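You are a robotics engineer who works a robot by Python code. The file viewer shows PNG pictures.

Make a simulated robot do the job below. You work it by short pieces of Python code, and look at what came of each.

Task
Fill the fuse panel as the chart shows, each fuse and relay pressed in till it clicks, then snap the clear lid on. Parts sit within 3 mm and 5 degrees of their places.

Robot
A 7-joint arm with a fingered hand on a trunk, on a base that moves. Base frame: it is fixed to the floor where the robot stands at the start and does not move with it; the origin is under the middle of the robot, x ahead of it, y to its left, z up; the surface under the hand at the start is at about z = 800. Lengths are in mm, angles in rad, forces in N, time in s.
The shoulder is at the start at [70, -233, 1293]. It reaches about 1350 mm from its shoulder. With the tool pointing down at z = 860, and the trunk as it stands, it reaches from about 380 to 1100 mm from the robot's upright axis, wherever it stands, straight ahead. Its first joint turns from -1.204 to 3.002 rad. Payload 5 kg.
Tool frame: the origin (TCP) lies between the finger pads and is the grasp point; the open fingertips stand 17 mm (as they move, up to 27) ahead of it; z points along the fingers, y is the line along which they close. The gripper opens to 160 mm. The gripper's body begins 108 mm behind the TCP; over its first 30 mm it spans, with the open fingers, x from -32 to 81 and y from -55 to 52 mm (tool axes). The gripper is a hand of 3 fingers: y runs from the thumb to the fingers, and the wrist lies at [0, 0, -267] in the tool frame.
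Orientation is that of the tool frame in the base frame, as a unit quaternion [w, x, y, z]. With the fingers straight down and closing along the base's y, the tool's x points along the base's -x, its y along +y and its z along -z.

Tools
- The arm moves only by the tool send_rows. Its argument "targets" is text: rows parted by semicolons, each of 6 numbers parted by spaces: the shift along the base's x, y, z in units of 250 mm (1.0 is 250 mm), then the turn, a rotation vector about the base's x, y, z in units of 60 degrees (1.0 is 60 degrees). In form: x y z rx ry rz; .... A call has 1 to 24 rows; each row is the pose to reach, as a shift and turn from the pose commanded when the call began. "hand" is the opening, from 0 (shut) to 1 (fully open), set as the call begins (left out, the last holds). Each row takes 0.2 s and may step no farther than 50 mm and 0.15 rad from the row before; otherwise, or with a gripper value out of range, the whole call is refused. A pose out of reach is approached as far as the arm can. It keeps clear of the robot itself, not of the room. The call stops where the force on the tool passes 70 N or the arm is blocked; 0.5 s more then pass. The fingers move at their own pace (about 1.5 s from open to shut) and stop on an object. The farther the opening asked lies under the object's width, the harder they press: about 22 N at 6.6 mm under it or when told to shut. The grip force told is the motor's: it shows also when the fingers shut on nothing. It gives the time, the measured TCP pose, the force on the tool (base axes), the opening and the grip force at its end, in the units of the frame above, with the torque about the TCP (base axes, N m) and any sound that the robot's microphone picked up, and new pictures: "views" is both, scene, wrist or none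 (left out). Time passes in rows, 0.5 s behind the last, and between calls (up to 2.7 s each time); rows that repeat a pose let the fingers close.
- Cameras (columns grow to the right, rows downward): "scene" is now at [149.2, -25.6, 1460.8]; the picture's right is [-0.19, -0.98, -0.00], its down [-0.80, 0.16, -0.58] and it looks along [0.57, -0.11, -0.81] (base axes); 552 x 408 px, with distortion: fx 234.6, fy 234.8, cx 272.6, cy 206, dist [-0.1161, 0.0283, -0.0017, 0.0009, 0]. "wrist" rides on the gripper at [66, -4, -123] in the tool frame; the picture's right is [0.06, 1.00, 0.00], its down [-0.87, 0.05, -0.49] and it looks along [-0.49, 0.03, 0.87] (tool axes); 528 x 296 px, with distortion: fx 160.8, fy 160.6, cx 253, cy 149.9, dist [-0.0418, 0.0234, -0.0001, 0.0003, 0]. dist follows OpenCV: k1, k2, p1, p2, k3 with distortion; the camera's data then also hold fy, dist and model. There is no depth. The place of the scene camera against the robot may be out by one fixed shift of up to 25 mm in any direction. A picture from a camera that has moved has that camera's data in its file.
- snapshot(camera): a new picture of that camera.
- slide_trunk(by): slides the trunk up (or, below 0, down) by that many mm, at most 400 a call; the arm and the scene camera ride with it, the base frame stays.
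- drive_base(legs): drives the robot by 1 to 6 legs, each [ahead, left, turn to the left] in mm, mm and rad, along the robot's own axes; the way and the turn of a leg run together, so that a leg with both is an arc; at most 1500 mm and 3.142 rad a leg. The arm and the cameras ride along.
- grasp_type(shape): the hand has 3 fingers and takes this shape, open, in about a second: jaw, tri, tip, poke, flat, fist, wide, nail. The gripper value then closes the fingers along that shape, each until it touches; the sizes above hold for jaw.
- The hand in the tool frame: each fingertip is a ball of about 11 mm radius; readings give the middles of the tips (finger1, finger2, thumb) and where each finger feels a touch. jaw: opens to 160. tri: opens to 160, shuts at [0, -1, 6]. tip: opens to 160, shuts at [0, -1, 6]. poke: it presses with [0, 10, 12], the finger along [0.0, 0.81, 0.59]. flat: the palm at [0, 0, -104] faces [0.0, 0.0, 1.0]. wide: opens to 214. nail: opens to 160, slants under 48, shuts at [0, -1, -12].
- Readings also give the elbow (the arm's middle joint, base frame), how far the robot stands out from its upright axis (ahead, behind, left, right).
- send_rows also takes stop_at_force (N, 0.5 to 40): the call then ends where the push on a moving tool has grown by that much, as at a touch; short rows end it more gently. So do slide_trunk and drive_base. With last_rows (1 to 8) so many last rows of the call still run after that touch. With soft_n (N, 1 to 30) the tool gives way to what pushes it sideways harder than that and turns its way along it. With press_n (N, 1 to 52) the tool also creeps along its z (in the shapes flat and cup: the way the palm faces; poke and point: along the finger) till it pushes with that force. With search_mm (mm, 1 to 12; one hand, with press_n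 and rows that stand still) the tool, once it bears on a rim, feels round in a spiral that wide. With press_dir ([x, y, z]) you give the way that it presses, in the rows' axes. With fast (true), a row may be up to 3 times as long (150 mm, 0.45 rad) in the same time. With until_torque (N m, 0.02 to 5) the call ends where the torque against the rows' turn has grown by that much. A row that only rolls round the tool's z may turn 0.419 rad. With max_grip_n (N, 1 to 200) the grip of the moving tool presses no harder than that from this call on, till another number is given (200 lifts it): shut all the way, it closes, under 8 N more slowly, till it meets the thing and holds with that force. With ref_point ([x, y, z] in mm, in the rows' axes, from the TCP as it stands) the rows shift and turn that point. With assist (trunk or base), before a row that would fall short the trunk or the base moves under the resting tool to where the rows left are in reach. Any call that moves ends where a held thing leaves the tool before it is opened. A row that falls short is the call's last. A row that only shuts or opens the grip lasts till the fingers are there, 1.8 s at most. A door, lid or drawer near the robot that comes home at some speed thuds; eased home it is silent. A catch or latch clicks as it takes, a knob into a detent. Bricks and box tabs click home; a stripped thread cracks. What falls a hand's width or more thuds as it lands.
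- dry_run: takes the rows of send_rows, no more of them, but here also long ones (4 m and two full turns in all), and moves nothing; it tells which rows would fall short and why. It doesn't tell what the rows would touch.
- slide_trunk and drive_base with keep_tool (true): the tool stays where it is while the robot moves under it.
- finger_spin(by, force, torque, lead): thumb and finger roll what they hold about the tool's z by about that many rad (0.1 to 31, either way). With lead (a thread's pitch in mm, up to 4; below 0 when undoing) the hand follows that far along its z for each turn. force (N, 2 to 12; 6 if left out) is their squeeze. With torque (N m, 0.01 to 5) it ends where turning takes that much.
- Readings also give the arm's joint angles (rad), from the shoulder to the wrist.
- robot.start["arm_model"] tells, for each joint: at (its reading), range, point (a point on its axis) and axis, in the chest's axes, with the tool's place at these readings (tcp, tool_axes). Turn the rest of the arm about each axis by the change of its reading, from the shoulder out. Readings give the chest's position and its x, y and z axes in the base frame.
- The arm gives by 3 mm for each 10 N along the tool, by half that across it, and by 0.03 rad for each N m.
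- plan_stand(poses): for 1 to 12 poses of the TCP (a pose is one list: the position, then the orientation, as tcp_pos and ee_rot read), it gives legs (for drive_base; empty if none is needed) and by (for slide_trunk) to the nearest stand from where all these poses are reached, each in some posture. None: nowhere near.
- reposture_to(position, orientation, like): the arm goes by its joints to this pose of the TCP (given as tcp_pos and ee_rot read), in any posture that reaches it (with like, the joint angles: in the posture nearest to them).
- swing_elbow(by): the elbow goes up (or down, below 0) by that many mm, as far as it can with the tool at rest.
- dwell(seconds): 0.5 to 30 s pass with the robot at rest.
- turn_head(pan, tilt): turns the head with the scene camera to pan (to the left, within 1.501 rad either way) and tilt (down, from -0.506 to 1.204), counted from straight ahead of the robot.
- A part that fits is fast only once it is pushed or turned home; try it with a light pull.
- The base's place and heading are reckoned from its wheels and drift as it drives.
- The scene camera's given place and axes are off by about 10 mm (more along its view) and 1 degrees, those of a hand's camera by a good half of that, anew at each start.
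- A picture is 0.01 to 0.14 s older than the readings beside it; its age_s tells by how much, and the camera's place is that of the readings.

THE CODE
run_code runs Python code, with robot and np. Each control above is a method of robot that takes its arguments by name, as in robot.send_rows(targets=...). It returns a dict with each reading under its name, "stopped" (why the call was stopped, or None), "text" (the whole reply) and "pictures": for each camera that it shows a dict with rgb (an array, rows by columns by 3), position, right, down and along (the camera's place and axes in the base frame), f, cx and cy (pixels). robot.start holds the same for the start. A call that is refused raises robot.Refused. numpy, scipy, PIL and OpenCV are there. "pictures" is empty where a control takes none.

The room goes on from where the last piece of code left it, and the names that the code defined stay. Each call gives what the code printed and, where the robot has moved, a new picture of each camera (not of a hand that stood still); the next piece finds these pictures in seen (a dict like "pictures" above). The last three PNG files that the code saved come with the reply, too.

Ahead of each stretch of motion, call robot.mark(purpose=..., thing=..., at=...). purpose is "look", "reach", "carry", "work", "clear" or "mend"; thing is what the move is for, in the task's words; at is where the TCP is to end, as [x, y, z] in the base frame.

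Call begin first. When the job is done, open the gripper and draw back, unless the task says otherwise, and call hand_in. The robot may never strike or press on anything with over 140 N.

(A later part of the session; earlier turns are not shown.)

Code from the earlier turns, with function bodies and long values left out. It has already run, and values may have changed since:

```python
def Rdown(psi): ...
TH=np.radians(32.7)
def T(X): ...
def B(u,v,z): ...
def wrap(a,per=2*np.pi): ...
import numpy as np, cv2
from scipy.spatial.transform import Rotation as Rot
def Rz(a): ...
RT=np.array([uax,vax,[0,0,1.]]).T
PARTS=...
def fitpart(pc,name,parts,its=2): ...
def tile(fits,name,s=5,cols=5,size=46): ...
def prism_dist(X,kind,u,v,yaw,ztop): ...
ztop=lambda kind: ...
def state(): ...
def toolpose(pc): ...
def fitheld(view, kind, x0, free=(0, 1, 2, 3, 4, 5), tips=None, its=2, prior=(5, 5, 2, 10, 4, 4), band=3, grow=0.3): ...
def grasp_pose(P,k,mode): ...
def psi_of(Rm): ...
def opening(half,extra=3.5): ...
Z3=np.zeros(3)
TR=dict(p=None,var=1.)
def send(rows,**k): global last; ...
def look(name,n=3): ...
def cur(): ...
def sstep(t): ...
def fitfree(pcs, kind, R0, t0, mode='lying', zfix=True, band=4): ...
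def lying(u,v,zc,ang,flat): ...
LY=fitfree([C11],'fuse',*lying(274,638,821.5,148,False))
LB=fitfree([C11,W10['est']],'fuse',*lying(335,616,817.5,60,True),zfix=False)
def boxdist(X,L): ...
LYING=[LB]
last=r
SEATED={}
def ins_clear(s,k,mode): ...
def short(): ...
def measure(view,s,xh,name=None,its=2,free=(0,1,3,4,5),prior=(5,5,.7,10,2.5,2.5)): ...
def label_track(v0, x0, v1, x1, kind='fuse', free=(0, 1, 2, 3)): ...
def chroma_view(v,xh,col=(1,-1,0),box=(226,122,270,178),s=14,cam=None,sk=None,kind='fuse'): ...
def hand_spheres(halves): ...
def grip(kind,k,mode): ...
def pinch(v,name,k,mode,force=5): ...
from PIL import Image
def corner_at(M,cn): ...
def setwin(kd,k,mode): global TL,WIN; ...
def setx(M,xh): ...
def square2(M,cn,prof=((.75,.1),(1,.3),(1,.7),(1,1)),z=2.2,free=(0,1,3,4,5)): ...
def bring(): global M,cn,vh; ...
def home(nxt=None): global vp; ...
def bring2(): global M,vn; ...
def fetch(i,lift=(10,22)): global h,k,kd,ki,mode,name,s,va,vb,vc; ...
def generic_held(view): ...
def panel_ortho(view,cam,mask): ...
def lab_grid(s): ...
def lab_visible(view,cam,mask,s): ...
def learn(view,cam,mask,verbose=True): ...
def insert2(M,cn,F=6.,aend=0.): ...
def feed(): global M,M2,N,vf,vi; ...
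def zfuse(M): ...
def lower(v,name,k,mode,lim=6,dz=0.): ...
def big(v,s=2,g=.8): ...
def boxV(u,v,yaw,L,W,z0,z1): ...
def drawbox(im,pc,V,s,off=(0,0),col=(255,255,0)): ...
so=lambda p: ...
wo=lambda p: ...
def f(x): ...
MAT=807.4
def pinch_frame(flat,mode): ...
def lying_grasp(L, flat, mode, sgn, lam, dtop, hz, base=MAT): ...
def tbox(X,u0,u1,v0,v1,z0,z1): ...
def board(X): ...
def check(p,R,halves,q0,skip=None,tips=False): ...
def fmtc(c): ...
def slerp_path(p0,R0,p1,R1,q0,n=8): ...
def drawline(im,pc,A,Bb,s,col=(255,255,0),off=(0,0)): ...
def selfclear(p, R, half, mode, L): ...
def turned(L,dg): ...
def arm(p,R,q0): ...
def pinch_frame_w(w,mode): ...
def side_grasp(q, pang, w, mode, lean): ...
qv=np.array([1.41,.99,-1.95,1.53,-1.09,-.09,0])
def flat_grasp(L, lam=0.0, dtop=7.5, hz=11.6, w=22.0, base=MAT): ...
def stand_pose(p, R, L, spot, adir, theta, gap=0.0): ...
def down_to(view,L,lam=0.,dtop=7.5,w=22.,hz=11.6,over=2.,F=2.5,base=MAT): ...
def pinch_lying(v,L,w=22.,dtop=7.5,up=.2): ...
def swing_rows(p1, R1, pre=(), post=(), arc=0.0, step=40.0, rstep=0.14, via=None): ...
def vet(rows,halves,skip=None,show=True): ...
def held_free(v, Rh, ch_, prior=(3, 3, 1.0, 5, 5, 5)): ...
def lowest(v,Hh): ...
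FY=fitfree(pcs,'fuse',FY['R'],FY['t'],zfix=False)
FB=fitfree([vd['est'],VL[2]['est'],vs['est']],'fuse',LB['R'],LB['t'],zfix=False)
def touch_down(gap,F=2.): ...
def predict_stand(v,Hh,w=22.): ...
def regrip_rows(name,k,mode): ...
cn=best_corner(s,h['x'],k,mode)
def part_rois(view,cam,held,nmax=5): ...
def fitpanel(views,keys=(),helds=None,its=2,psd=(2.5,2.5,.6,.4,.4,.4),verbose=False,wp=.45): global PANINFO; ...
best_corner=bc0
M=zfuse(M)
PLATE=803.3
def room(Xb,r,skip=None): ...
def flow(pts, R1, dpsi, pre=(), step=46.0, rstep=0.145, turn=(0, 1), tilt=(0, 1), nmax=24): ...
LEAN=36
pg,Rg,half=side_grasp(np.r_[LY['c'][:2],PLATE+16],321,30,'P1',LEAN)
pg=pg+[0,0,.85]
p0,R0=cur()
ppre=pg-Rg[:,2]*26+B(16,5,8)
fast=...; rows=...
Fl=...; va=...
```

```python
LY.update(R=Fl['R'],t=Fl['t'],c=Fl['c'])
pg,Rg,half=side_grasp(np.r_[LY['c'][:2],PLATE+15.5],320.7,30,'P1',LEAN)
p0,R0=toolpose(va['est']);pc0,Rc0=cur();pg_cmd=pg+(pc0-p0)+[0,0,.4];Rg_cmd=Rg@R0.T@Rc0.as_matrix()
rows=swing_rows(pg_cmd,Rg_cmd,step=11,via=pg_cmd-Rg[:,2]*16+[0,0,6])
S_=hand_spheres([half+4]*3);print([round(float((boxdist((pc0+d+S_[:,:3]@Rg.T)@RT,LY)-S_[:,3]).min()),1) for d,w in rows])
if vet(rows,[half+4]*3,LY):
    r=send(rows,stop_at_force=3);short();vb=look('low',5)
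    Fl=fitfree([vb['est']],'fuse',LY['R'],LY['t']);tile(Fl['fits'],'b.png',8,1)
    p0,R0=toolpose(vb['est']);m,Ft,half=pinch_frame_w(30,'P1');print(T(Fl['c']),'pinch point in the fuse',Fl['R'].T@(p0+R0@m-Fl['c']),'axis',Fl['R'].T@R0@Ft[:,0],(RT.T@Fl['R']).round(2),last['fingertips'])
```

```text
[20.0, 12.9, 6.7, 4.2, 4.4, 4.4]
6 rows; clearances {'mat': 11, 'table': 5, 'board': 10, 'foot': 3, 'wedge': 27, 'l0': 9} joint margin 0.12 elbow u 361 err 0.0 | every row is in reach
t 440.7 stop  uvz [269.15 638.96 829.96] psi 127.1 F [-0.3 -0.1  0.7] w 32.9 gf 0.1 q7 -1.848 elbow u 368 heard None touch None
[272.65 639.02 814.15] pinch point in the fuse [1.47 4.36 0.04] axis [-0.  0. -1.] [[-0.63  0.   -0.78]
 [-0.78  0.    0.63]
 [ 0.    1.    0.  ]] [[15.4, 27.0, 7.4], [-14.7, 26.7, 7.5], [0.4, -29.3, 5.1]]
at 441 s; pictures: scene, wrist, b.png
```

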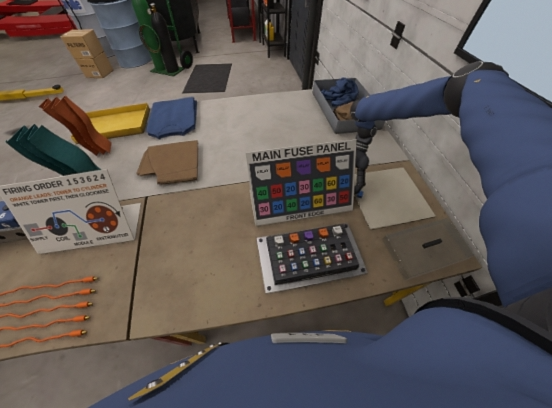

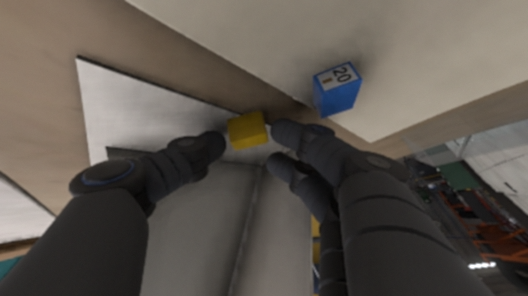

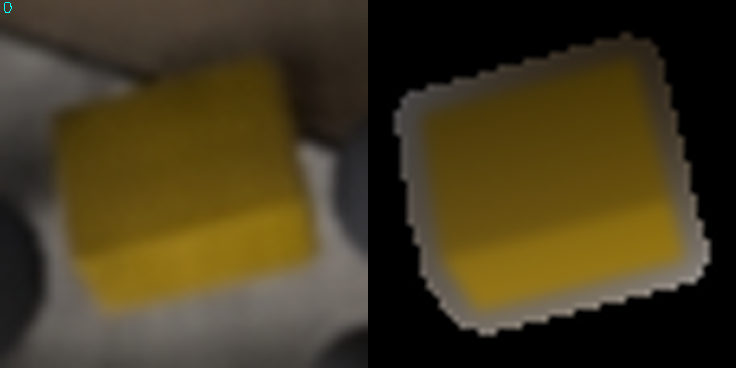

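```python
d=-Fl['R'][:,0]*1.0
r=send([(d,Z3)]*3,hand=0,max_grip_n=5);short()
if r['finger_force']<3.5: r=send([(Z3,Z3)]*2);short()
vc=look('shut',5);Fl=fitfree([vc['est']],'fuse',Fl['R'],Fl['t']);tile(Fl['fits'],'b.png',8,1);LY.update(R=Fl['R'],t=Fl['t'],c=Fl['c'])
pt,Rt_=toolpose(vc['est']);print('pinch point in the fuse',Fl['R'].T@(pt+Rt_@m-Fl['c']),'axis',Fl['R'].T@Rt_@Ft[:,0],last['fingertips'])
LH=dict(R=Rt_.T@LY['R'],c=Rt_.T@(LY['c']-pt))
for kk in (1,3): setwin('fuse',kk,'P2');best_corner('F13',grip('fuse',kk,'P2')[0]+[0,0,-.6,0,2.5,0],kk,'P2');print({a:round(b,1) for a,b in ins_clear('F13',kk,'P2').items() if b<4})
qn=np.array(last['joint angles'])
for al in (20,0,-25):
    W=Rz(np.radians(al-140.7));L2=dict(R=W@LY['R'],c=B(440,620,MAT+11));pl=L2['c']+W@(pt-LY['c']);Rl=W@Rt_;c=check(pl,Rl,[half+4]*3,qv,LY);print(al,'lay',round(np.degrees(wrap(psi_of(Rl)-TH))),fmtc(c))
    p2,R2,h2=side_grasp(np.r_[(L2['c']+L2['R'][:,2]*7.5)[:2],MAT+16],al+90,16,'P2',-60);c=check(p2,R2,[h2+3.5]*3,c['q'],LY);print('   grasp',round(np.degrees(wrap(psi_of(R2)-TH))),'cam up',R2[2,0].round(2),'self',round(selfclear(p2,R2,h2,'P2',L2),1),fmtc(c))
    p3,R3=stand_pose(p2,R2,L2,(440,620),al,12);c=check(p3,R3,[h2+3.5]*3,c['q'],LY);print('   stand',fmtc(c))
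```

```text
t 441.7 stop  uvz [269.65 639.65 829.67] psi 127.1 F [-0.7 -0.   0.2] w 18.5 gf 0.1 q7 -1.85 elbow u 366 heard None touch [[11.7, 13.7, 6.5], None, [3.8, -13.5, 5.8]]
t 442.4 stop  uvz [269.49 639.63 829.54] psi 127.1 F [-0.1  0.3  1. ] w 17.8 gf 5.2 q7 -1.85 elbow u 366 heard None touch [[11.6, 14.9, 6.1], None, [4.1, -13.2, 4.3]]
pinch point in the fuse [ 0.59  4.06 -0.36] axis [ 0.1  0.  -1. ] [[15.6, 22.6, 6.5], [-16.1, 7.5, 5.1], [0.0, -22.0, 4.4]]
corner clearances {(1, 1): 1.3, (1, -1): -0.6, (-1, 1): -1.7, (-1, -1): -2.1} -> (1, 1)
{'F12': -0.6, 'F6': -0.6, 'F14': 0.2}
corner clearances {(1, 1): 1.0, (1, -1): 0.9, (-1, 1): -2.0, (-1, -1): -2.2} -> (1, 1)
{'F12': 0.2, 'F14': -0.6}
20 lay 6 q [ 0.57  1.38 -1.16  1.64 -0.39 -0.02  0.07] err 0.0 margin 0.87(j4) elbow [ 604.   78. 1356.] | {'mat': 3, 'table': 9}
   grasp -58 cam up 0.77 self 3.1 q [ 1.1   0.83 -2.26  0.48  0.38  1.76  2.  ] err 0.0 margin 0.25(j6) elbow [ 450.  333. 1262.] | {'mat': 4, 'table': 10}
   stand q [ 1.11  1.19 -1.58  1.7  -1.05 -0.55  1.24] err 0.0 margin 0.41(j5) elbow [ 564.  208. 1357.] | {'mat': 6, 'table': 12}
0 lay -14 q [ 0.54  1.38 -1.16  1.75 -0.34 -0.32  0.37] err 0.0 margin 0.77(j4) elbow [ 603.   75. 1353.] | {'mat': 3, 'table': 9}
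   grasp -78 cam up 0.77 self 3.1 q [ 1.15  0.99 -2.01  0.76 -0.67  1.4   1.25] err 0.0 margin 0.56(j3) elbow [ 507.  288. 1314.] | {'mat': 4, 'table': 10}
   stand q [ 1.29  1.1  -1.8   1.64 -1.16 -0.49  1.7 ] err 0.0 margin 0.31(j5) elbow [ 539.  264. 1378.] | {'mat': 6, 'table': 12}
-25 lay -39 q [ 0.58  1.32 -1.16  1.81 -0.45 -0.69  0.8 ] err 0.0 margin 0.70(j4) elbow [ 594.   97. 1328.] | {'mat': 3, 'table': 9}
   grasp -103 cam up 0.77 self 3.1 q [ 0.51  1.22 -1.02  1.15 -0.59  0.89  1.59] err 0.0 margin 0.88(j5) elbow [ 574.  116. 1280.] | {'mat': 4, 'table': 10}
   stand q [ 1.44  0.98 -2.01  1.53 -1.23 -0.33  2.19] err 0.0 margin 0.24(j5) elbow [ 502.  325. 1405.] | {'mat': 6, 'table': 12}
at 442 s; pictures: scene, wrist, b.png
```

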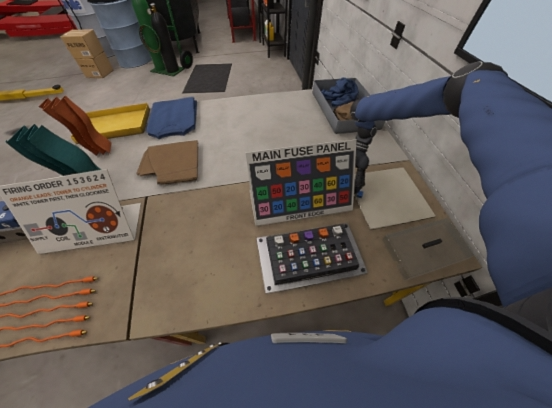

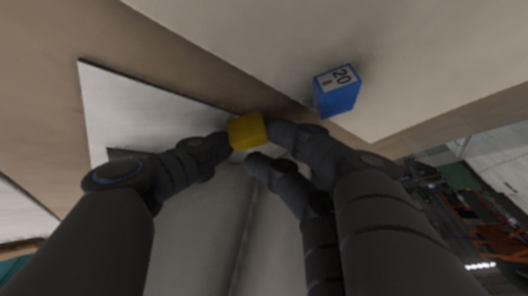

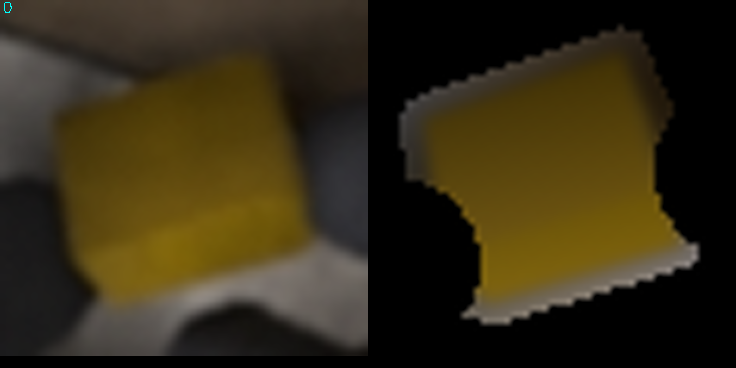

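```python
AL=-10
W=Rz(np.radians(AL-140.7));Rpart=Rz(np.radians(140.7-np.degrees(np.arctan2(*(RT.T@LY['R'][:,2])[1::-1]))))@LY['R']
cl_=B(450,625,MAT+11);pl=cl_+W@(pt-[0,0,.4]-LY['c'])+[0,0,.85];Rl=W@cur()[1].as_matrix()
rows=swing_rows(pl+[0,0,8],Rl,pre=[B(0,0,5),B(6,6,17),B(22,15,29)],via=B(400,668,885),rstep=.147)
p0,R0=cur();V=np.array([[x,y,z] for x in (-8,0,8) for y in (-11,11) for z in (-15,0,15)])@LH['R'].T+LH['c']
print('fuse to blue',min(float(boxdist((p0+d+(Rot.from_rotvec(w)*R0).apply(V))@RT,LB).min()) for d,w in rows))
robot.mark(purpose='mend',thing='yellow fuse',at=pl.tolist())
if vet(rows,[23,6,23],LY):
    r=send(rows);short();vs=look('swung',4)
    Hh=held_free(vs,LH['R'],LH['c']);print(Hh['x']);gap=lowest(vs,Hh);print((RT.T@toolpose(vs['est'])[1]@Hh['R']).round(2))
```

```text
fuse to blue 17.53983687612931
23 rows; clearances {'mat': 11, 'table': 10, 'board': 11, 'foot': 8, 'wedge': 28, 'l0': 13} joint margin 0.13 elbow u 601 err 0.0 | every row is in reach
t 448.2 stop  uvz [452.23 625.55 842.77] psi -24.0 F [-0.3 -0.1 -0.5] w 17.8 gf 5.1 q7 0.59 elbow u 603 heard None touch [[11.9, 14.9, 6.7], None, [3.8, -12.8, 5.2]]
[ 0.83 -0.57 -0.65  9.75  3.84  3.76]
lean 85.8 across 81.5 along -7.3 foot over mat 7.6
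[[ 0.21 -0.05  0.98]
 [ 0.97  0.14 -0.2 ]
 [-0.13  0.99  0.07]]
at 448 s; pictures: scene, wrist, b.png
```

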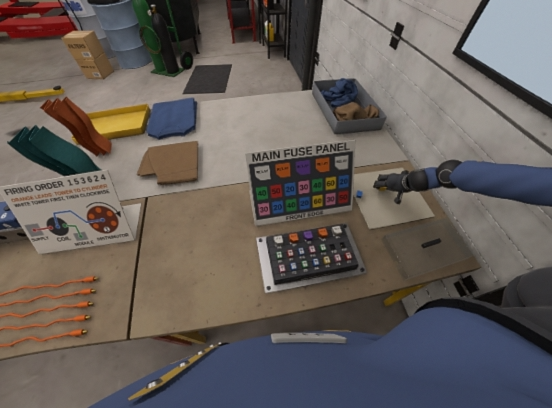

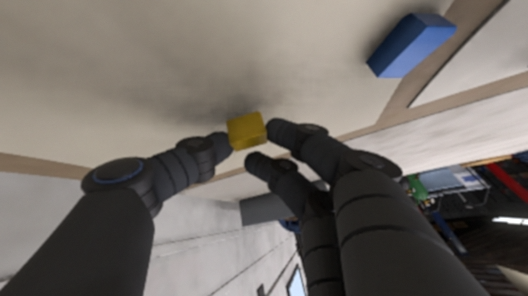

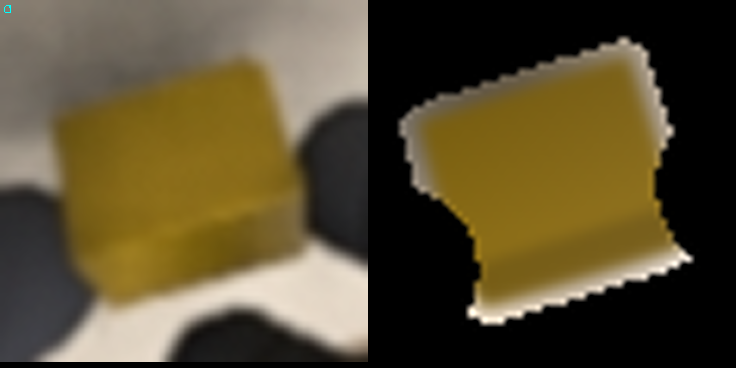

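```python
vt=touch_down(8.5,F=2.)
if last['stopped']:
    r=send([(Z3,Z3),(np.array([0,0,1.]),Z3)],hand=opening(pinch_frame_w(30,'P1')[2],4));short()
    vo=look('open',4)
    Rl_,tl_=lying(450,625,MAT+11,AL,False);Fl=fitfree([vo['est']],'fuse',Rl_,tl_);tile(Fl['fits'],'b.png',8,1);print(T(Fl['c']),np.degrees(np.arctan2(*(RT.T@Fl['R'][:,2])[1::-1])),Fl['rms'])
```

```text
t 450.1 stop stopped in row 7: the force on the tool changed by uvz [451.47 626.61 832.1 ] psi -24.0 F [-0.6  0.3  0.4] w 17.3 gf 4.8 q7 0.583 elbow u 602 heard None touch [[12.5, 14.9, 6.4], None, [3.3, -12.1, 4.8]]
t 451.6 stop  uvz [451.66 626.71 833.36] psi -23.9 F [-0.9 -0.7  1.4] w 33.2 gf 0.0 q7 0.583 elbow u 602 heard None touch [None, None, [7.2, -32.7, 18.6]]
[448.46 624.77 818.4 ] -8.439053506275625 4.400070266052907
at 452 s; pictures: scene, wrist, b.png
```

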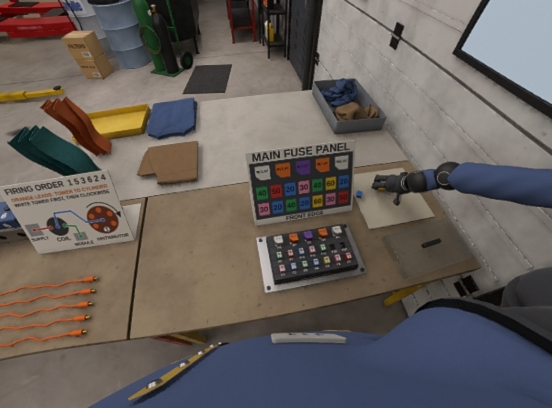

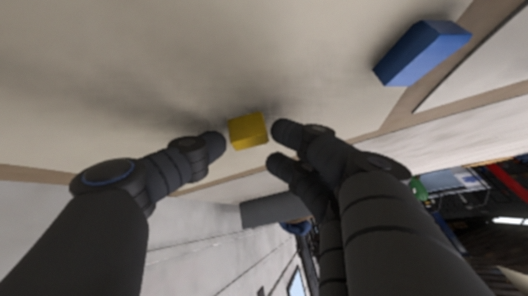

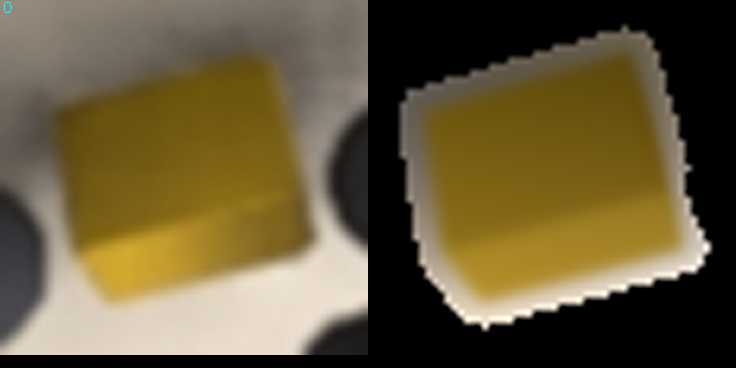

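```python
LY.update(R=Fl['R'],t=Fl['t'],c=Fl['c']);ang=lambda L:np.degrees(np.arctan2(*(RT.T@L['R'][:,2])[1::-1]))
def end_grasp(L,lam=60,dtop=7.5,hz=15.5,w=16): return side_grasp(np.r_[(L['c']+L['R'][:,2]*(15-dtop))[:2],MAT+hz],ang(L)+90,w,'P2',-lam)
p2,R2,h2=end_grasp(LY);ppre=p2-R2[:,2]*16+[0,0,17]
rows=swing_rows(ppre,R2,pre=[B(0,0,6),B(0,-2,18)],arc=14)
p0,R0=cur();S_=np.r_[hand_spheres([h2+4]*3),hand_spheres([29]*3)]
print([round(float((boxdist((p0+d+(Rot.from_rotvec(w)*R0).apply(S_[:,:3]))@RT,LY)-S_[:,3]).min()),1) for d,w in rows])
Sx_=hand_spheres([h2+4]*3);print([round(float((boxdist((ppre+(p2-ppre)*t+Sx_[:,:3]@R2.T)@RT,LY)-Sx_[:,3]).min()),1) for t in (0,.25,.5,.75,1)],fmtc(check(p2,R2,[h2+4]*3,qv,LY)))
vet(rows,[h2+4]*3,LY)
```

```text
[-2.9, 3.0, 4.8, 7.3, 9.6, 11.5, 12.8, 13.9, 14.6, 15.0, 15.0, 14.7, 14.1, 13.4, 13.1]
[13.1, 7.8, 4.2, 3.3, 3.2] q [ 1.02  1.07 -1.72  0.84 -0.74  1.25  1.29] err 0.0 margin 0.72(j5) elbow [ 532.  241. 1304.] | {'mat': 3, 'table': 9}
15 rows; clearances {'mat': 10, 'table': 15, 'wall': 13} joint margin 0.61 elbow u 602 err 0.0 | every row is in reach
at 452 s; pictures: scene, wrist
```

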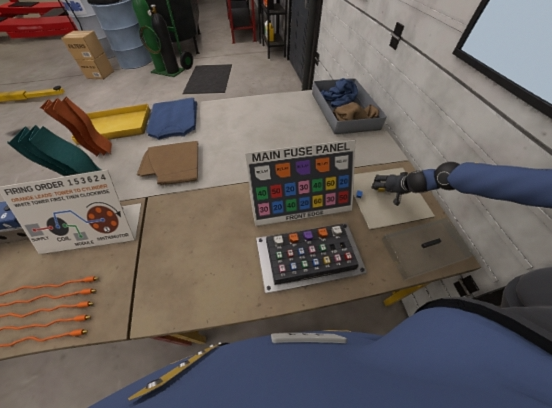

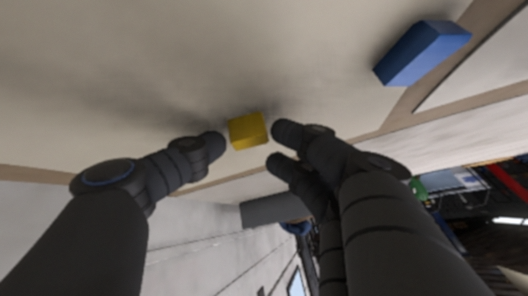

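```python
LAM=57
p2,R2,h2=end_grasp(LY,LAM,hz=16);ppre=p2-R2[:,2]*8+[0,0,22]
rows=swing_rows(ppre,R2,pre=[B(0,0,6),B(0,-2,18)],arc=14)
p0,R0=cur();S_=hand_spheres([28]*3)
print([round(float((boxdist((p0+d+(Rot.from_rotvec(w)*R0).apply(S_[:,:3]))@RT,LY)-S_[:,3]).min()),1) for d,w in rows],selfclear(p2,R2,h2,'P2',LY))
robot.mark(purpose='mend',thing='yellow fuse',at=p2.tolist())
if vet(rows,[28]*3,LY):
    r=send(rows);short();va=look('pre',4)
    Fl=fitfree([va['est']],'fuse',LY['R'],LY['t']);tile(Fl['fits'],'b.png',8,1);print(T(Fl['c']),ang(Fl),Fl['rms'])
```

```text
[4.5, 8.0, 8.6, 9.7, 10.9, 11.8, 12.7, 13.5, 14.2, 14.8, 15.4, 15.7, 15.9, 15.9, 15.9] 2.4174338851839363
15 rows; clearances {'mat': 8, 'table': 14, 'wall': 28} joint margin 0.6 elbow u 602 err 0.0 | every row is in reach
t 455.1 stop  uvz [466.1  618.99 860.44] psi -85.1 F [-0.1  0.2  0.1] w 32.5 gf 0.1 q7 1.023 elbow u 540 heard None touch None
[447.5  623.27 818.4 ] -10.090962277831329 2.7510404499684213
at 455 s; pictures: scene, wrist, b.png
```

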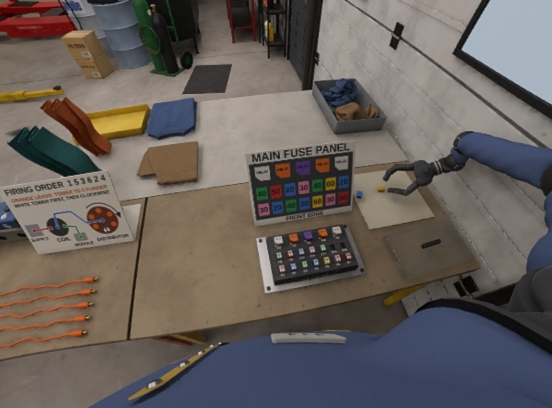

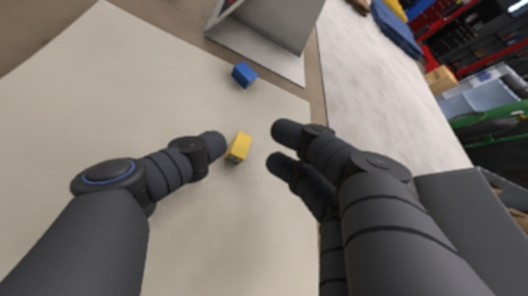

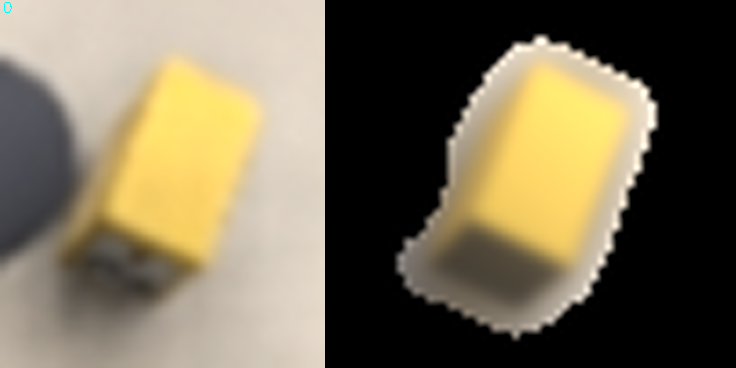

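```python
LY.update(R=Fl['R'],t=Fl['t'],c=Fl['c'])
p2,R2,h2=end_grasp(LY,LAM,hz=15.5);p0,R0=toolpose(va['est']);pc0,Rc0=cur();d=p2+[0,0,.4]-p0;wv=Rot.from_matrix(R2@R0.T).as_rotvec();print(RT.T@d,np.degrees(wv))
r=send([(np.r_[d[:2]*a,d[2]*b],wv*a) for a,b in ((.5,.15),(.9,.45),(1,.72),(1,.9),(1,1))],hand=opening(h2,3.5),stop_at_force=2.5);short()
vb=look('low',4);Fl=fitfree([vb['est']],'fuse',LY['R'],LY['t']);tile(Fl['fits'],'b.png',8,1)
p0,R0=toolpose(vb['est']);m,Ft,half=pinch_frame_w(16,'P2');print(T(Fl['c']),'pinch point in the fuse',Fl['R'].T@(p0+R0@m-Fl['c']),'axis',Fl['R'].T@R0@Ft[:,0],last['fingertips'])
F2=fitfree([vb['est'],va['est'],vo['est']],'fuse',LY['R'],LY['t'],zfix=False);print(T(F2['c']))
```

```text
[ -8.98  -1.22 -27.14] [-0.01  0.37 -2.18]
t 457.4 stop  uvz [457.46 618.23 833.11] psi -87.3 F [-0.3  0.8 -0.2] w 18.5 gf 0.1 q7 1.079 elbow u 541 heard None touch None
[448.43 624.42 818.4 ] pinch point in the fuse [-1.37  4.3   6.52] axis [ 1. -0.  0.] [[15.3, 19.1, 5.6], [-14.0, 19.4, 5.9], [0.6, -20.9, 4.9]]
[448.08 623.46 819.19]
at 457 s; pictures: scene, wrist, b.png
```

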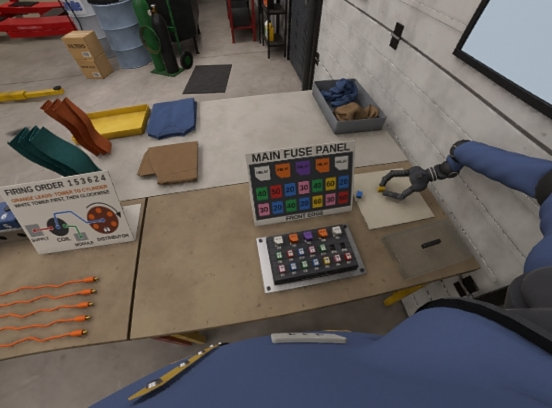

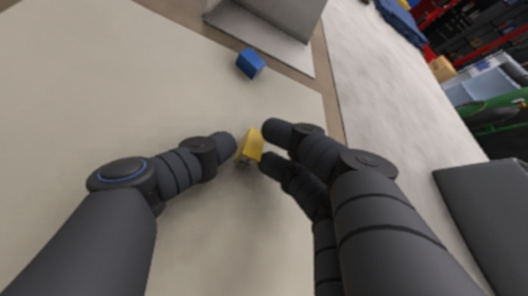

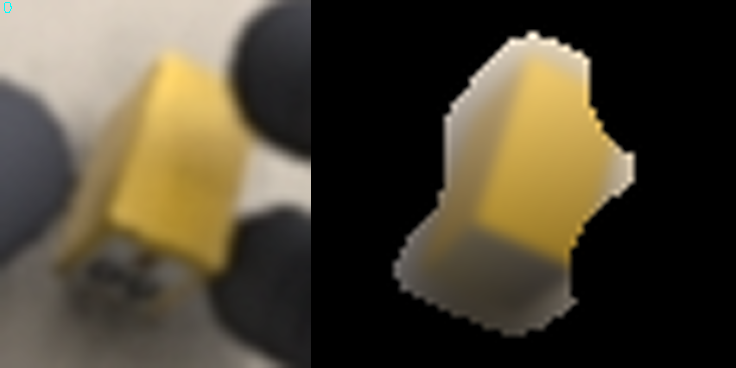

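```python
d=Fl['R']@np.array([1.1,.6,.8])
r=send([(d*.7,Z3),(d,Z3),(d,Z3)],hand=0,max_grip_n=5);short()
if r['finger_force']<3.5: r=send([(Z3,Z3)]*2);short()
vc=look('shut',5);Fl=fitfree([vc['est']],'fuse',Fl['R'],Fl['t']);tile(Fl['fits'],'a.png',8,1);LY.update(R=Fl['R'],t=Fl['t'],c=Fl['c'])
pt,Rt_=toolpose(vc['est']);e=Fl['R'].T@(pt+Rt_@m-Fl['c']);print('pinch point in the fuse',e,'axis',Fl['R'].T@Rt_@Ft[:,0],last['fingertips'])
LH=dict(R=Rt_.T@LY['R'],c=Rt_.T@(LY['c']-pt))
ps,Rs=stand_pose(pt,Rt_,LY,T(LY['c'])[:2],ang(LY),15);ps=ps+[0,0,.85];Rs=Rs@Rt_.T@cur()[1].as_matrix()
print(fmtc(check(ps-[0,0,.85],Rs,[h2+4.5]*3,qv,LY)))
rows=swing_rows(ps+[0,0,8],Rs,pre=[(0,0,5),(0,0,14)],arc=3)
ok=vet(rows,[6,h2,h2],LY)
p0,R0=cur();V=np.array([[x,y,z] for x in (-8,8) for y in (-11,11) for z in (-15,15)])@LH['R'].T+LH['c'];print([round(float((p0+d+(Rot.from_rotvec(w)*R0).apply(V))[:,2].min()-MAT),1) for d,w in rows])
if ok and last['touch'][0] is None and abs(e[0])<2 and e[1]<6.5:
    robot.mark(purpose='mend',thing='yellow fuse',at=ps.tolist())
    r=send(rows);short();vs=look('swung',4);Hh=held_free(vs,LH['R'],LH['c']);print(Hh['x']);gap=lowest(vs,Hh)
```

```text
t 458.5 stop  uvz [458.13 619.19 833.48] psi -87.3 F [-0.3  0.4  0.8] w 7.6 gf 5.3 q7 1.077 elbow u 539 heard None touch [None, [-11.5, 8.7, 6.7], [-5.4, -6.2, 5.9]]
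pinch point in the fuse [-0.95  4.82  6.61] axis [ 1. -0. -0.] [[15.0, 8.9, 5.6], [-14.5, 18.5, 7.0], [1.1, -17.0, 4.5]]
q [ 1.43  1.   -1.98  1.51 -1.22 -0.31  1.86] err 0.0 margin 0.25(j5) elbow [ 509.  316. 1403.] | {'mat': 5, 'table': 11}
13 rows; clearances {'mat': 9, 'table': 15} joint margin 0.24 elbow u 573 err 0.0 | every row is in reach
[5.0, 14.0, 13.2, 11.5, 9.7, 8.3, 7.3, 6.7, 6.6, 6.8, 7.5, 8.4, 8.8]
t 461.6 stop  uvz [435.63 622.41 847.44] psi -75.2 F [ 0.9  0.  -0.4] w 4.8 gf 4.9 q7 1.81 elbow u 522 heard None touch [None, [-11.0, 9.3, 6.1], [-5.4, -5.7, 5.3]]
[ 0.97  0.28 -0.15 -0.08  0.84  1.75]
lean 16.0 across 16.0 along 0.5 foot over mat 7.7
at 462 s; pictures: scene, wrist, a.png, b.png
```

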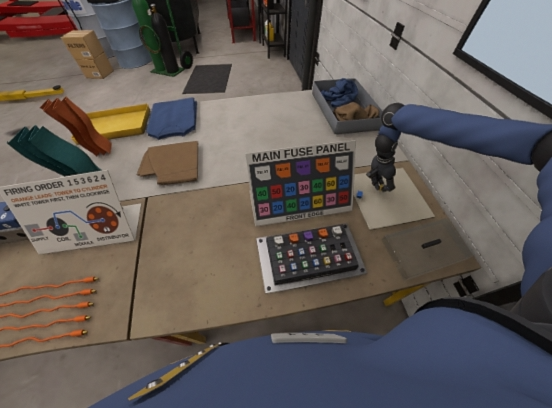

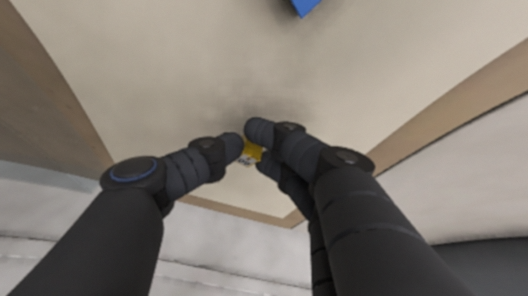

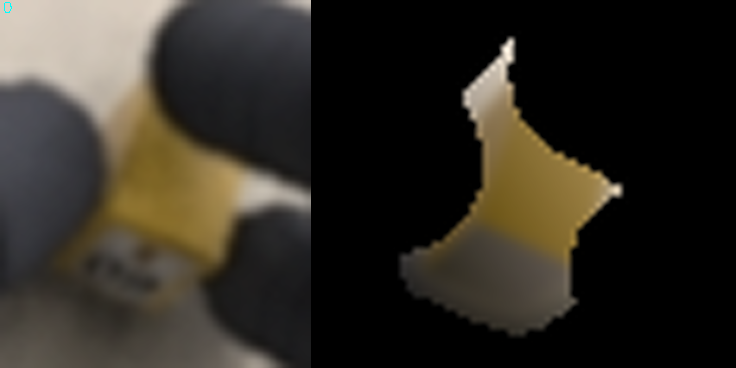

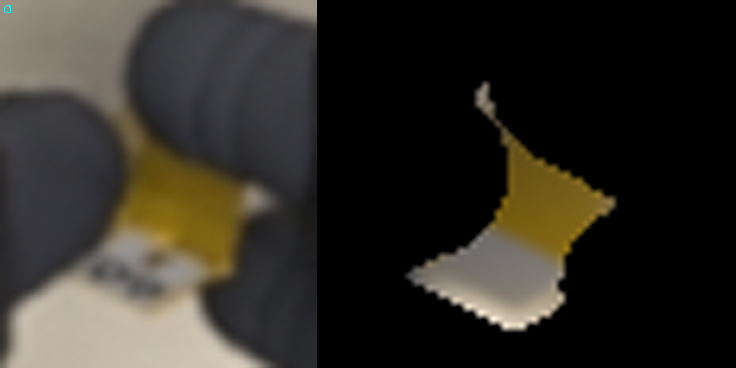

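```python
vt=touch_down(gap+.5,F=2.)
Hh2=held_free(vt,Hh['R'],Hh['c']);lowest(vt,Hh2)
if last['stopped'] and last['touch'][0] is None:
    uv,pang=predict_stand(vt,Hh2,16.);PARTS['y1']=['fuse',*uv,pang-180];print(PARTS)
    r=send([(Z3,Z3),(np.array([0,0,1.]),Z3)],hand=opening(grip('fuse',1,'P2')[1],4));short()
    vo=look('open',4)
    F=fitpart(vo['est'],'y1',PARTS);print(F['P'],F['rms']);tile({'a':F},'b.png',8,1)
```

```text
t 463.5 stop stopped in row 7: the force on the tool changed by uvz [435.49 622.25 838.6 ] psi -75.0 F [-0.1 -0.  -0.4] w 4.9 gf 4.6 q7 1.829 elbow u 518 heard None touch [None, [-11.6, 9.1, 6.0], [-4.9, -5.9, 4.5]]
lean 17.5 across 17.5 along -0.5 foot over mat -0.7
{'y1': ['fuse', np.float64(442.23197505006624), np.float64(625.033465946019), np.float64(-104.46164099333153)]}
t 465.6 stop  uvz [436.   622.48 839.61] psi -75.0 F [0.3 0.5 0.1] w 18.4 gf 0.0 q7 1.826 elbow u 518 heard None touch None
['fuse', np.float64(443.16364963334945), np.float64(624.0899649500603), np.float64(-93.11121182886046)] 3.6669662472847078
at 466 s; pictures: scene, wrist, b.png
```

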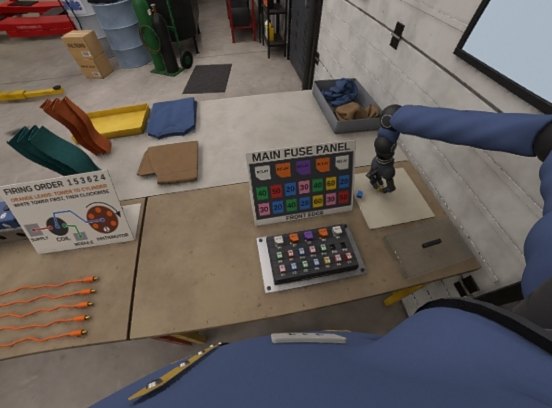

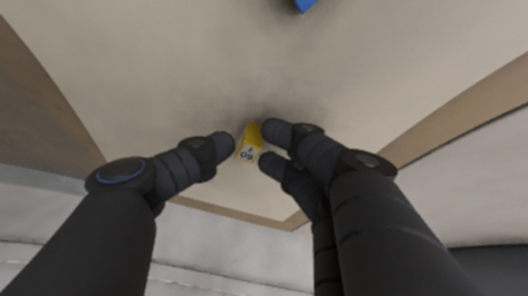

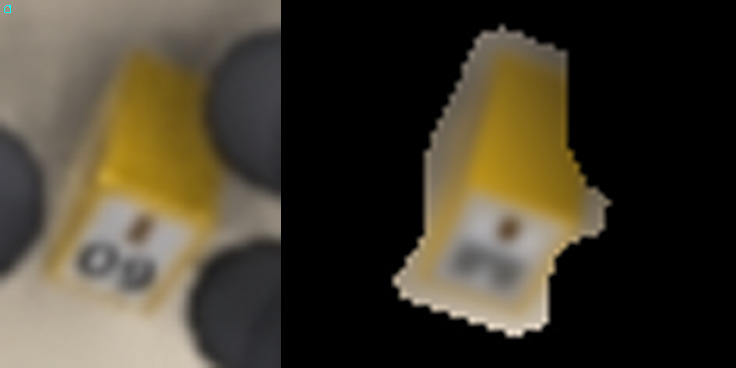

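```python
PARTS['y1']=F['P'];LYING[:]=[LB]
for kk,mm in ((1,'P2'),(1,'P1'),(2,'P2')):
    setwin('fuse',kk,mm);best_corner('F13',grip('fuse',kk,mm)[0]+[0,0,-.3,0,2.5,0],kk,mm);print(kk,mm,{a:round(b,1) for a,b in ins_clear('F13',kk,mm).items() if b<5 and a in SEATED},round(np.degrees(wrap(psi_of(grasp_pose(PARTS['y1'],kk,mm)[1])-TH))))
```

```text
corner clearances {(1, 1): 1.4, (1, -1): -0.5, (-1, 1): -1.5, (-1, -1): -1.8} -> (1, 1)
1 P2 {'F12': -0.6, 'F6': -0.6} -67
corner clearances {(1, 1): 1.5, (1, -1): 1.5, (-1, 1): -1.9, (-1, -1): -1.6} -> (1, -1)
1 P1 {'F12': -0.5, 'R4': 1.1} -119
corner clearances {(1, 1): 3.2, (1, -1): 1.4, (-1, 1): 0.4, (-1, -1): 1.7} -> (1, 1)
2 P2 {'F6': 2.2, 'R4': 4.3} 19
at 466 s; pictures: none, as the robot has not moved
```

```python
name,k,s,mode,kd='y1',1,'F13','P2','fuse'
def regrip_rows(name,k,mode,extra=4.):
    gp,Rg,half=grasp_pose(PARTS[name],k,mode);gp=gp.copy();gp[2]=838.3
    rows=swing_rows(gp,Rg,arc=1.)
    p0,R0=cur();S_=hand_spheres([half+extra]*3);P=PARTS[name]
    print('room to the fuse',[round(float((prism_dist((p0+d-[0,0,.85]+(Rot.from_rotvec(w)*R0).apply(S_[:,:3]))@RT,*P,ztop('fuse'))-S_[:,3]).min()),1) for d,w in rows])
    return rows,gp,half
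rows,gp,half=regrip_rows(name,k,mode)
robot.mark(purpose='mend',thing='yellow fuse',at=gp.tolist())
if vet(rows,[half+4]*3):
    r=send(rows);short();vb=look('low',4);vb['ztop']=float(TR['p'][2]-838.15)
    F=fitpart(vb['est'],name,PARTS);print(F['P'],F['rms']);PARTS[name]=F['P']
    vc,h=pinch(vb,name,k,mode);tile({'a':h},'b.png',8,1)
```

```text
room to the fuse [3.2, 3.2, 3.2, 3.3]
4 rows; clearances {'mat': 7, 'table': 13} joint margin 0.27 elbow u 545 err 0.0 | every row is in reach
t 466.8 stop  uvz [435.77 621.55 838.49] psi -67.3 F [ 0.7 -0.9  0.9] w 18.4 gf 0.1 q7 1.511 elbow u 549 heard None touch None
['fuse', np.float64(444.0531695107857), np.float64(624.238677586572), np.float64(-94.37687845318236)] 4.103400869241137
before the pinch off by [-0.84 -0.28 -0.46 -1.53] rms 4.4
t 468.1 stop  uvz [436.37 621.56 838.55] psi -67.4 F [-0.6 -0.1 -0.1] w 5.7 gf 4.6 q7 1.51 elbow u 550 heard None touch [None, [-11.1, 8.0, 7.2], [-5.9, -6.5, 4.9]]
held [  -7.42   -0.55    0.34 -119.95    4.36    0.68] rms 4.5 tips [[15.1, 7.8, 4.9], [-15.2, 16.4, 6.3], [-0.6, -15.1, 5.4]]
at 468 s; pictures: scene, wrist, b.png
```

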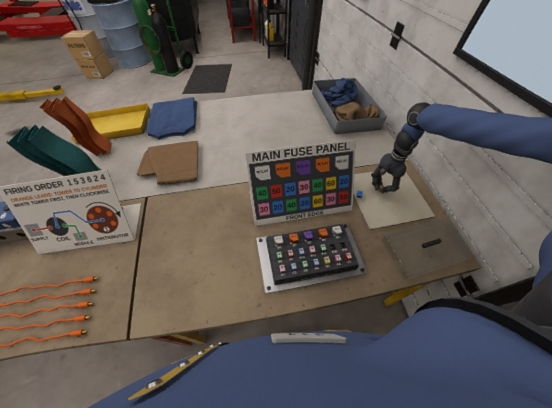

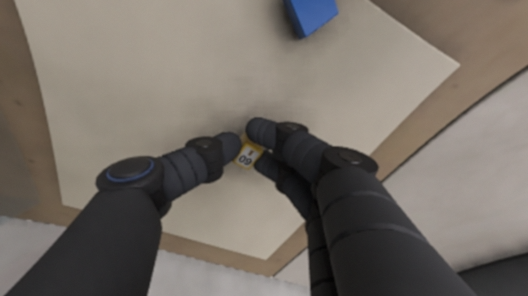

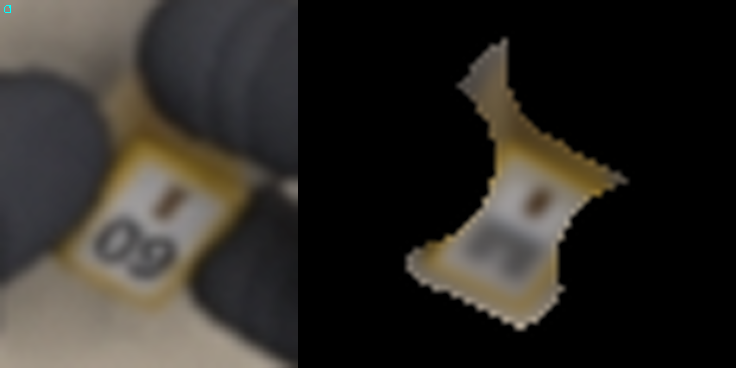

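```python
h['x'][5]+=.3
bring2();print(PANINFO['labels'],PANINFO['parts'],PANINFO['socks'])
```

```text
corner clearances {(1, 1): 1.6, (1, -1): -0.7, (-1, 1): -1.3, (-1, -1): -1.8} -> (1, 1)
transit rows 18 turn 98 chart clearance 33 bulge 0
t 472.2 stop  uvz [130.52 368.93 892.43] psi 30.5 F [-0.2  0.7 -0.7] w 3.7 gf 5.7 q7 0.499 elbow u 551 heard None touch [None, [-12.3, 8.0, 6.3], [-4.2, -7.4, 5.3]]
held [  -7.2    -0.32    0.34 -115.7    -1.24    0.12] rms 5.3 | foot [-4.88 -4.34 15.65] top [-0.17 -0.4  42.46] turn [-7.91 10.19  4.22] | sockets 10 panel [ 46.99 374.09 850.54] [-0.    0.3   0.87]
corner [-6.24 -4.28 11.04]
{'F12': None, 'F11': None, 'R1': None, 'R3': 22.7, 'F1': None, 'F2': None, 'F3': None, 'F10': None, 'R2': None, 'F4': None, 'R5': None, 'R4': 21.7, 'F9': None, 'F5': 16.7, 'F6': 16.8, 'F7': 18.1, 'F8': None}
CHECK
['F4', 'F14', 'F6', 'F7'] ['R4', 'F7', 'F6', 'R3', 'F5'] ['F14']
at 472 s; pictures: scene, wrist, a.png, b.png
```

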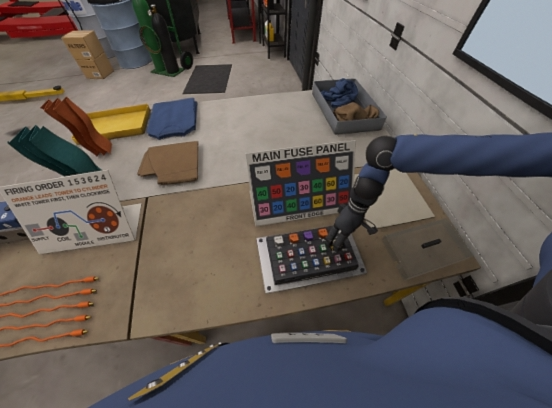

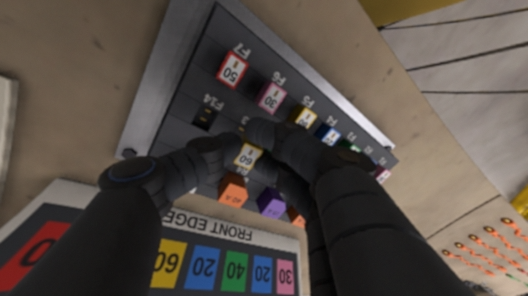

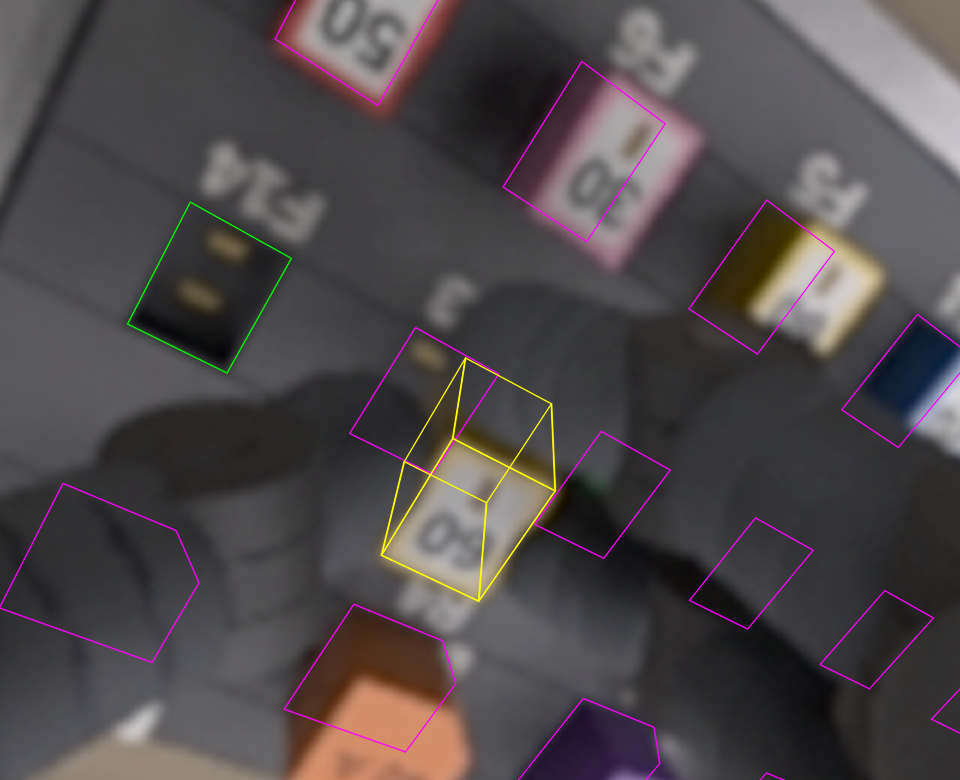

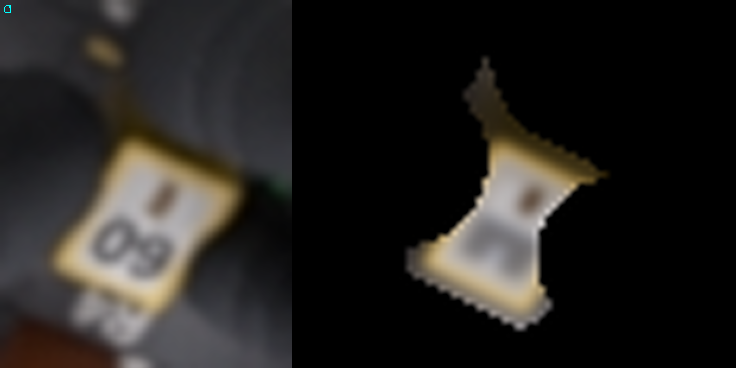

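```python
vh=look('hover',16)
ims=[]
for tx in (-1.2,2.,4.4):
    xm=M['xh'].copy();xm[4]=tx;xm[5]=.3
    hq=fitheld(vh,kd,xm,grow=-.5,free=(0,1,3));print(hq['x'],hq['rms'])
    v_=dict(vh);v_['f32']=np.minimum(vh['f32']-vh['f32'][...,2:3],25)
    ims.append(chroma_view(v_,hq['x'],col=(.5,.5,-1),s=11))
v_=dict(vc);v_['f32']=np.minimum(vc['f32']-vc['f32'][...,2:3],70)
ims.append(chroma_view(v_,h['x'],col=(.5,.5,-1),s=11))
Image.fromarray(np.vstack([np.hstack(ims[:2]),np.hstack(ims[2:])])).save('b.png')
print(label_track(vc,h['x'],vh,h['x'],free=(0,1,3)))
```

```text
[  -7.2    -0.32    0.34 -115.73   -1.2     0.3 ] 5.265843116264067
[  -7.21   -0.32    0.34 -115.97    2.      0.3 ] 5.476216790556864
[  -7.2    -0.34    0.34 -116.26    4.4     0.3 ] 5.837777509861631
(array([  -7.23,   -0.3 ,    0.34, -115.58,    4.36,    0.98]), 4.3)
at 472 s; pictures: b.png
```

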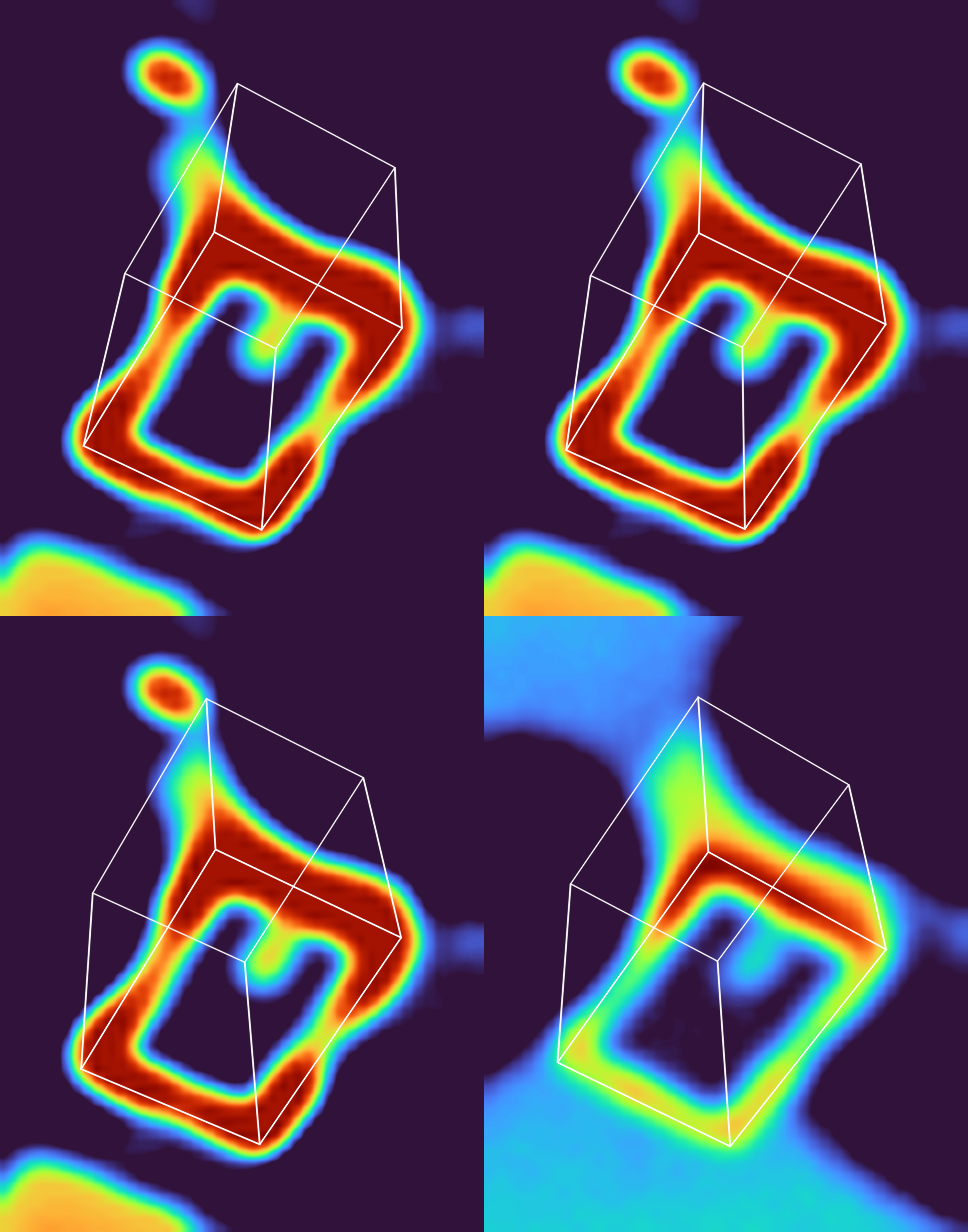

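```python
M=measure(vh,s,np.r_[-7.2,-.33,.34,-116,3.5,.3],free=(0,1,3));print(corner_at(M,cn))
vn,M=square2(M,cn,free=(0,1,3))
```

```text
held [  -7.2    -0.33    0.34 -116.11    3.5     0.3 ] rms 5.6 | foot [-2.88 -3.3  15.25] top [-0.16 -0.39 42.47] turn [-5.87  5.89  3.92] | sockets 10 panel [ 46.99 373.96 850.87] [-0.    0.3   0.87]
[-3.9  -3.09 11.53]
t 473.4 stop  uvz [132.26 370.43 883.77] psi 26.7 F [-1.3  0.  -0.5] w 3.7 gf 5.3 q7 0.545 elbow u 551 heard None touch [None, [-12.6, 8.1, 7.2], [-4.0, -6.7, 5.6]]
held [  -7.24   -0.3     0.34 -115.91    3.5     0.3 ] rms 4.7 | foot [-0.55 -1.1   5.53] top [ 2.18  1.92 32.73] turn [-6.31  5.73  0.31] | sockets 11 panel [ 46.91 373.53 851.  ] [-0.01  0.42  0.84]
   square asked [ 1.89  1.65 -9.25] [-0.33 -0.1  -3.91] miss [ 0.07  0.45 -0.4 ] [-0.3  -0.28  0.14]
  corner at [-0.89 -1.38  1.73] want [-1.  -1.7]
at 473 s; pictures: scene, wrist, a.png
```

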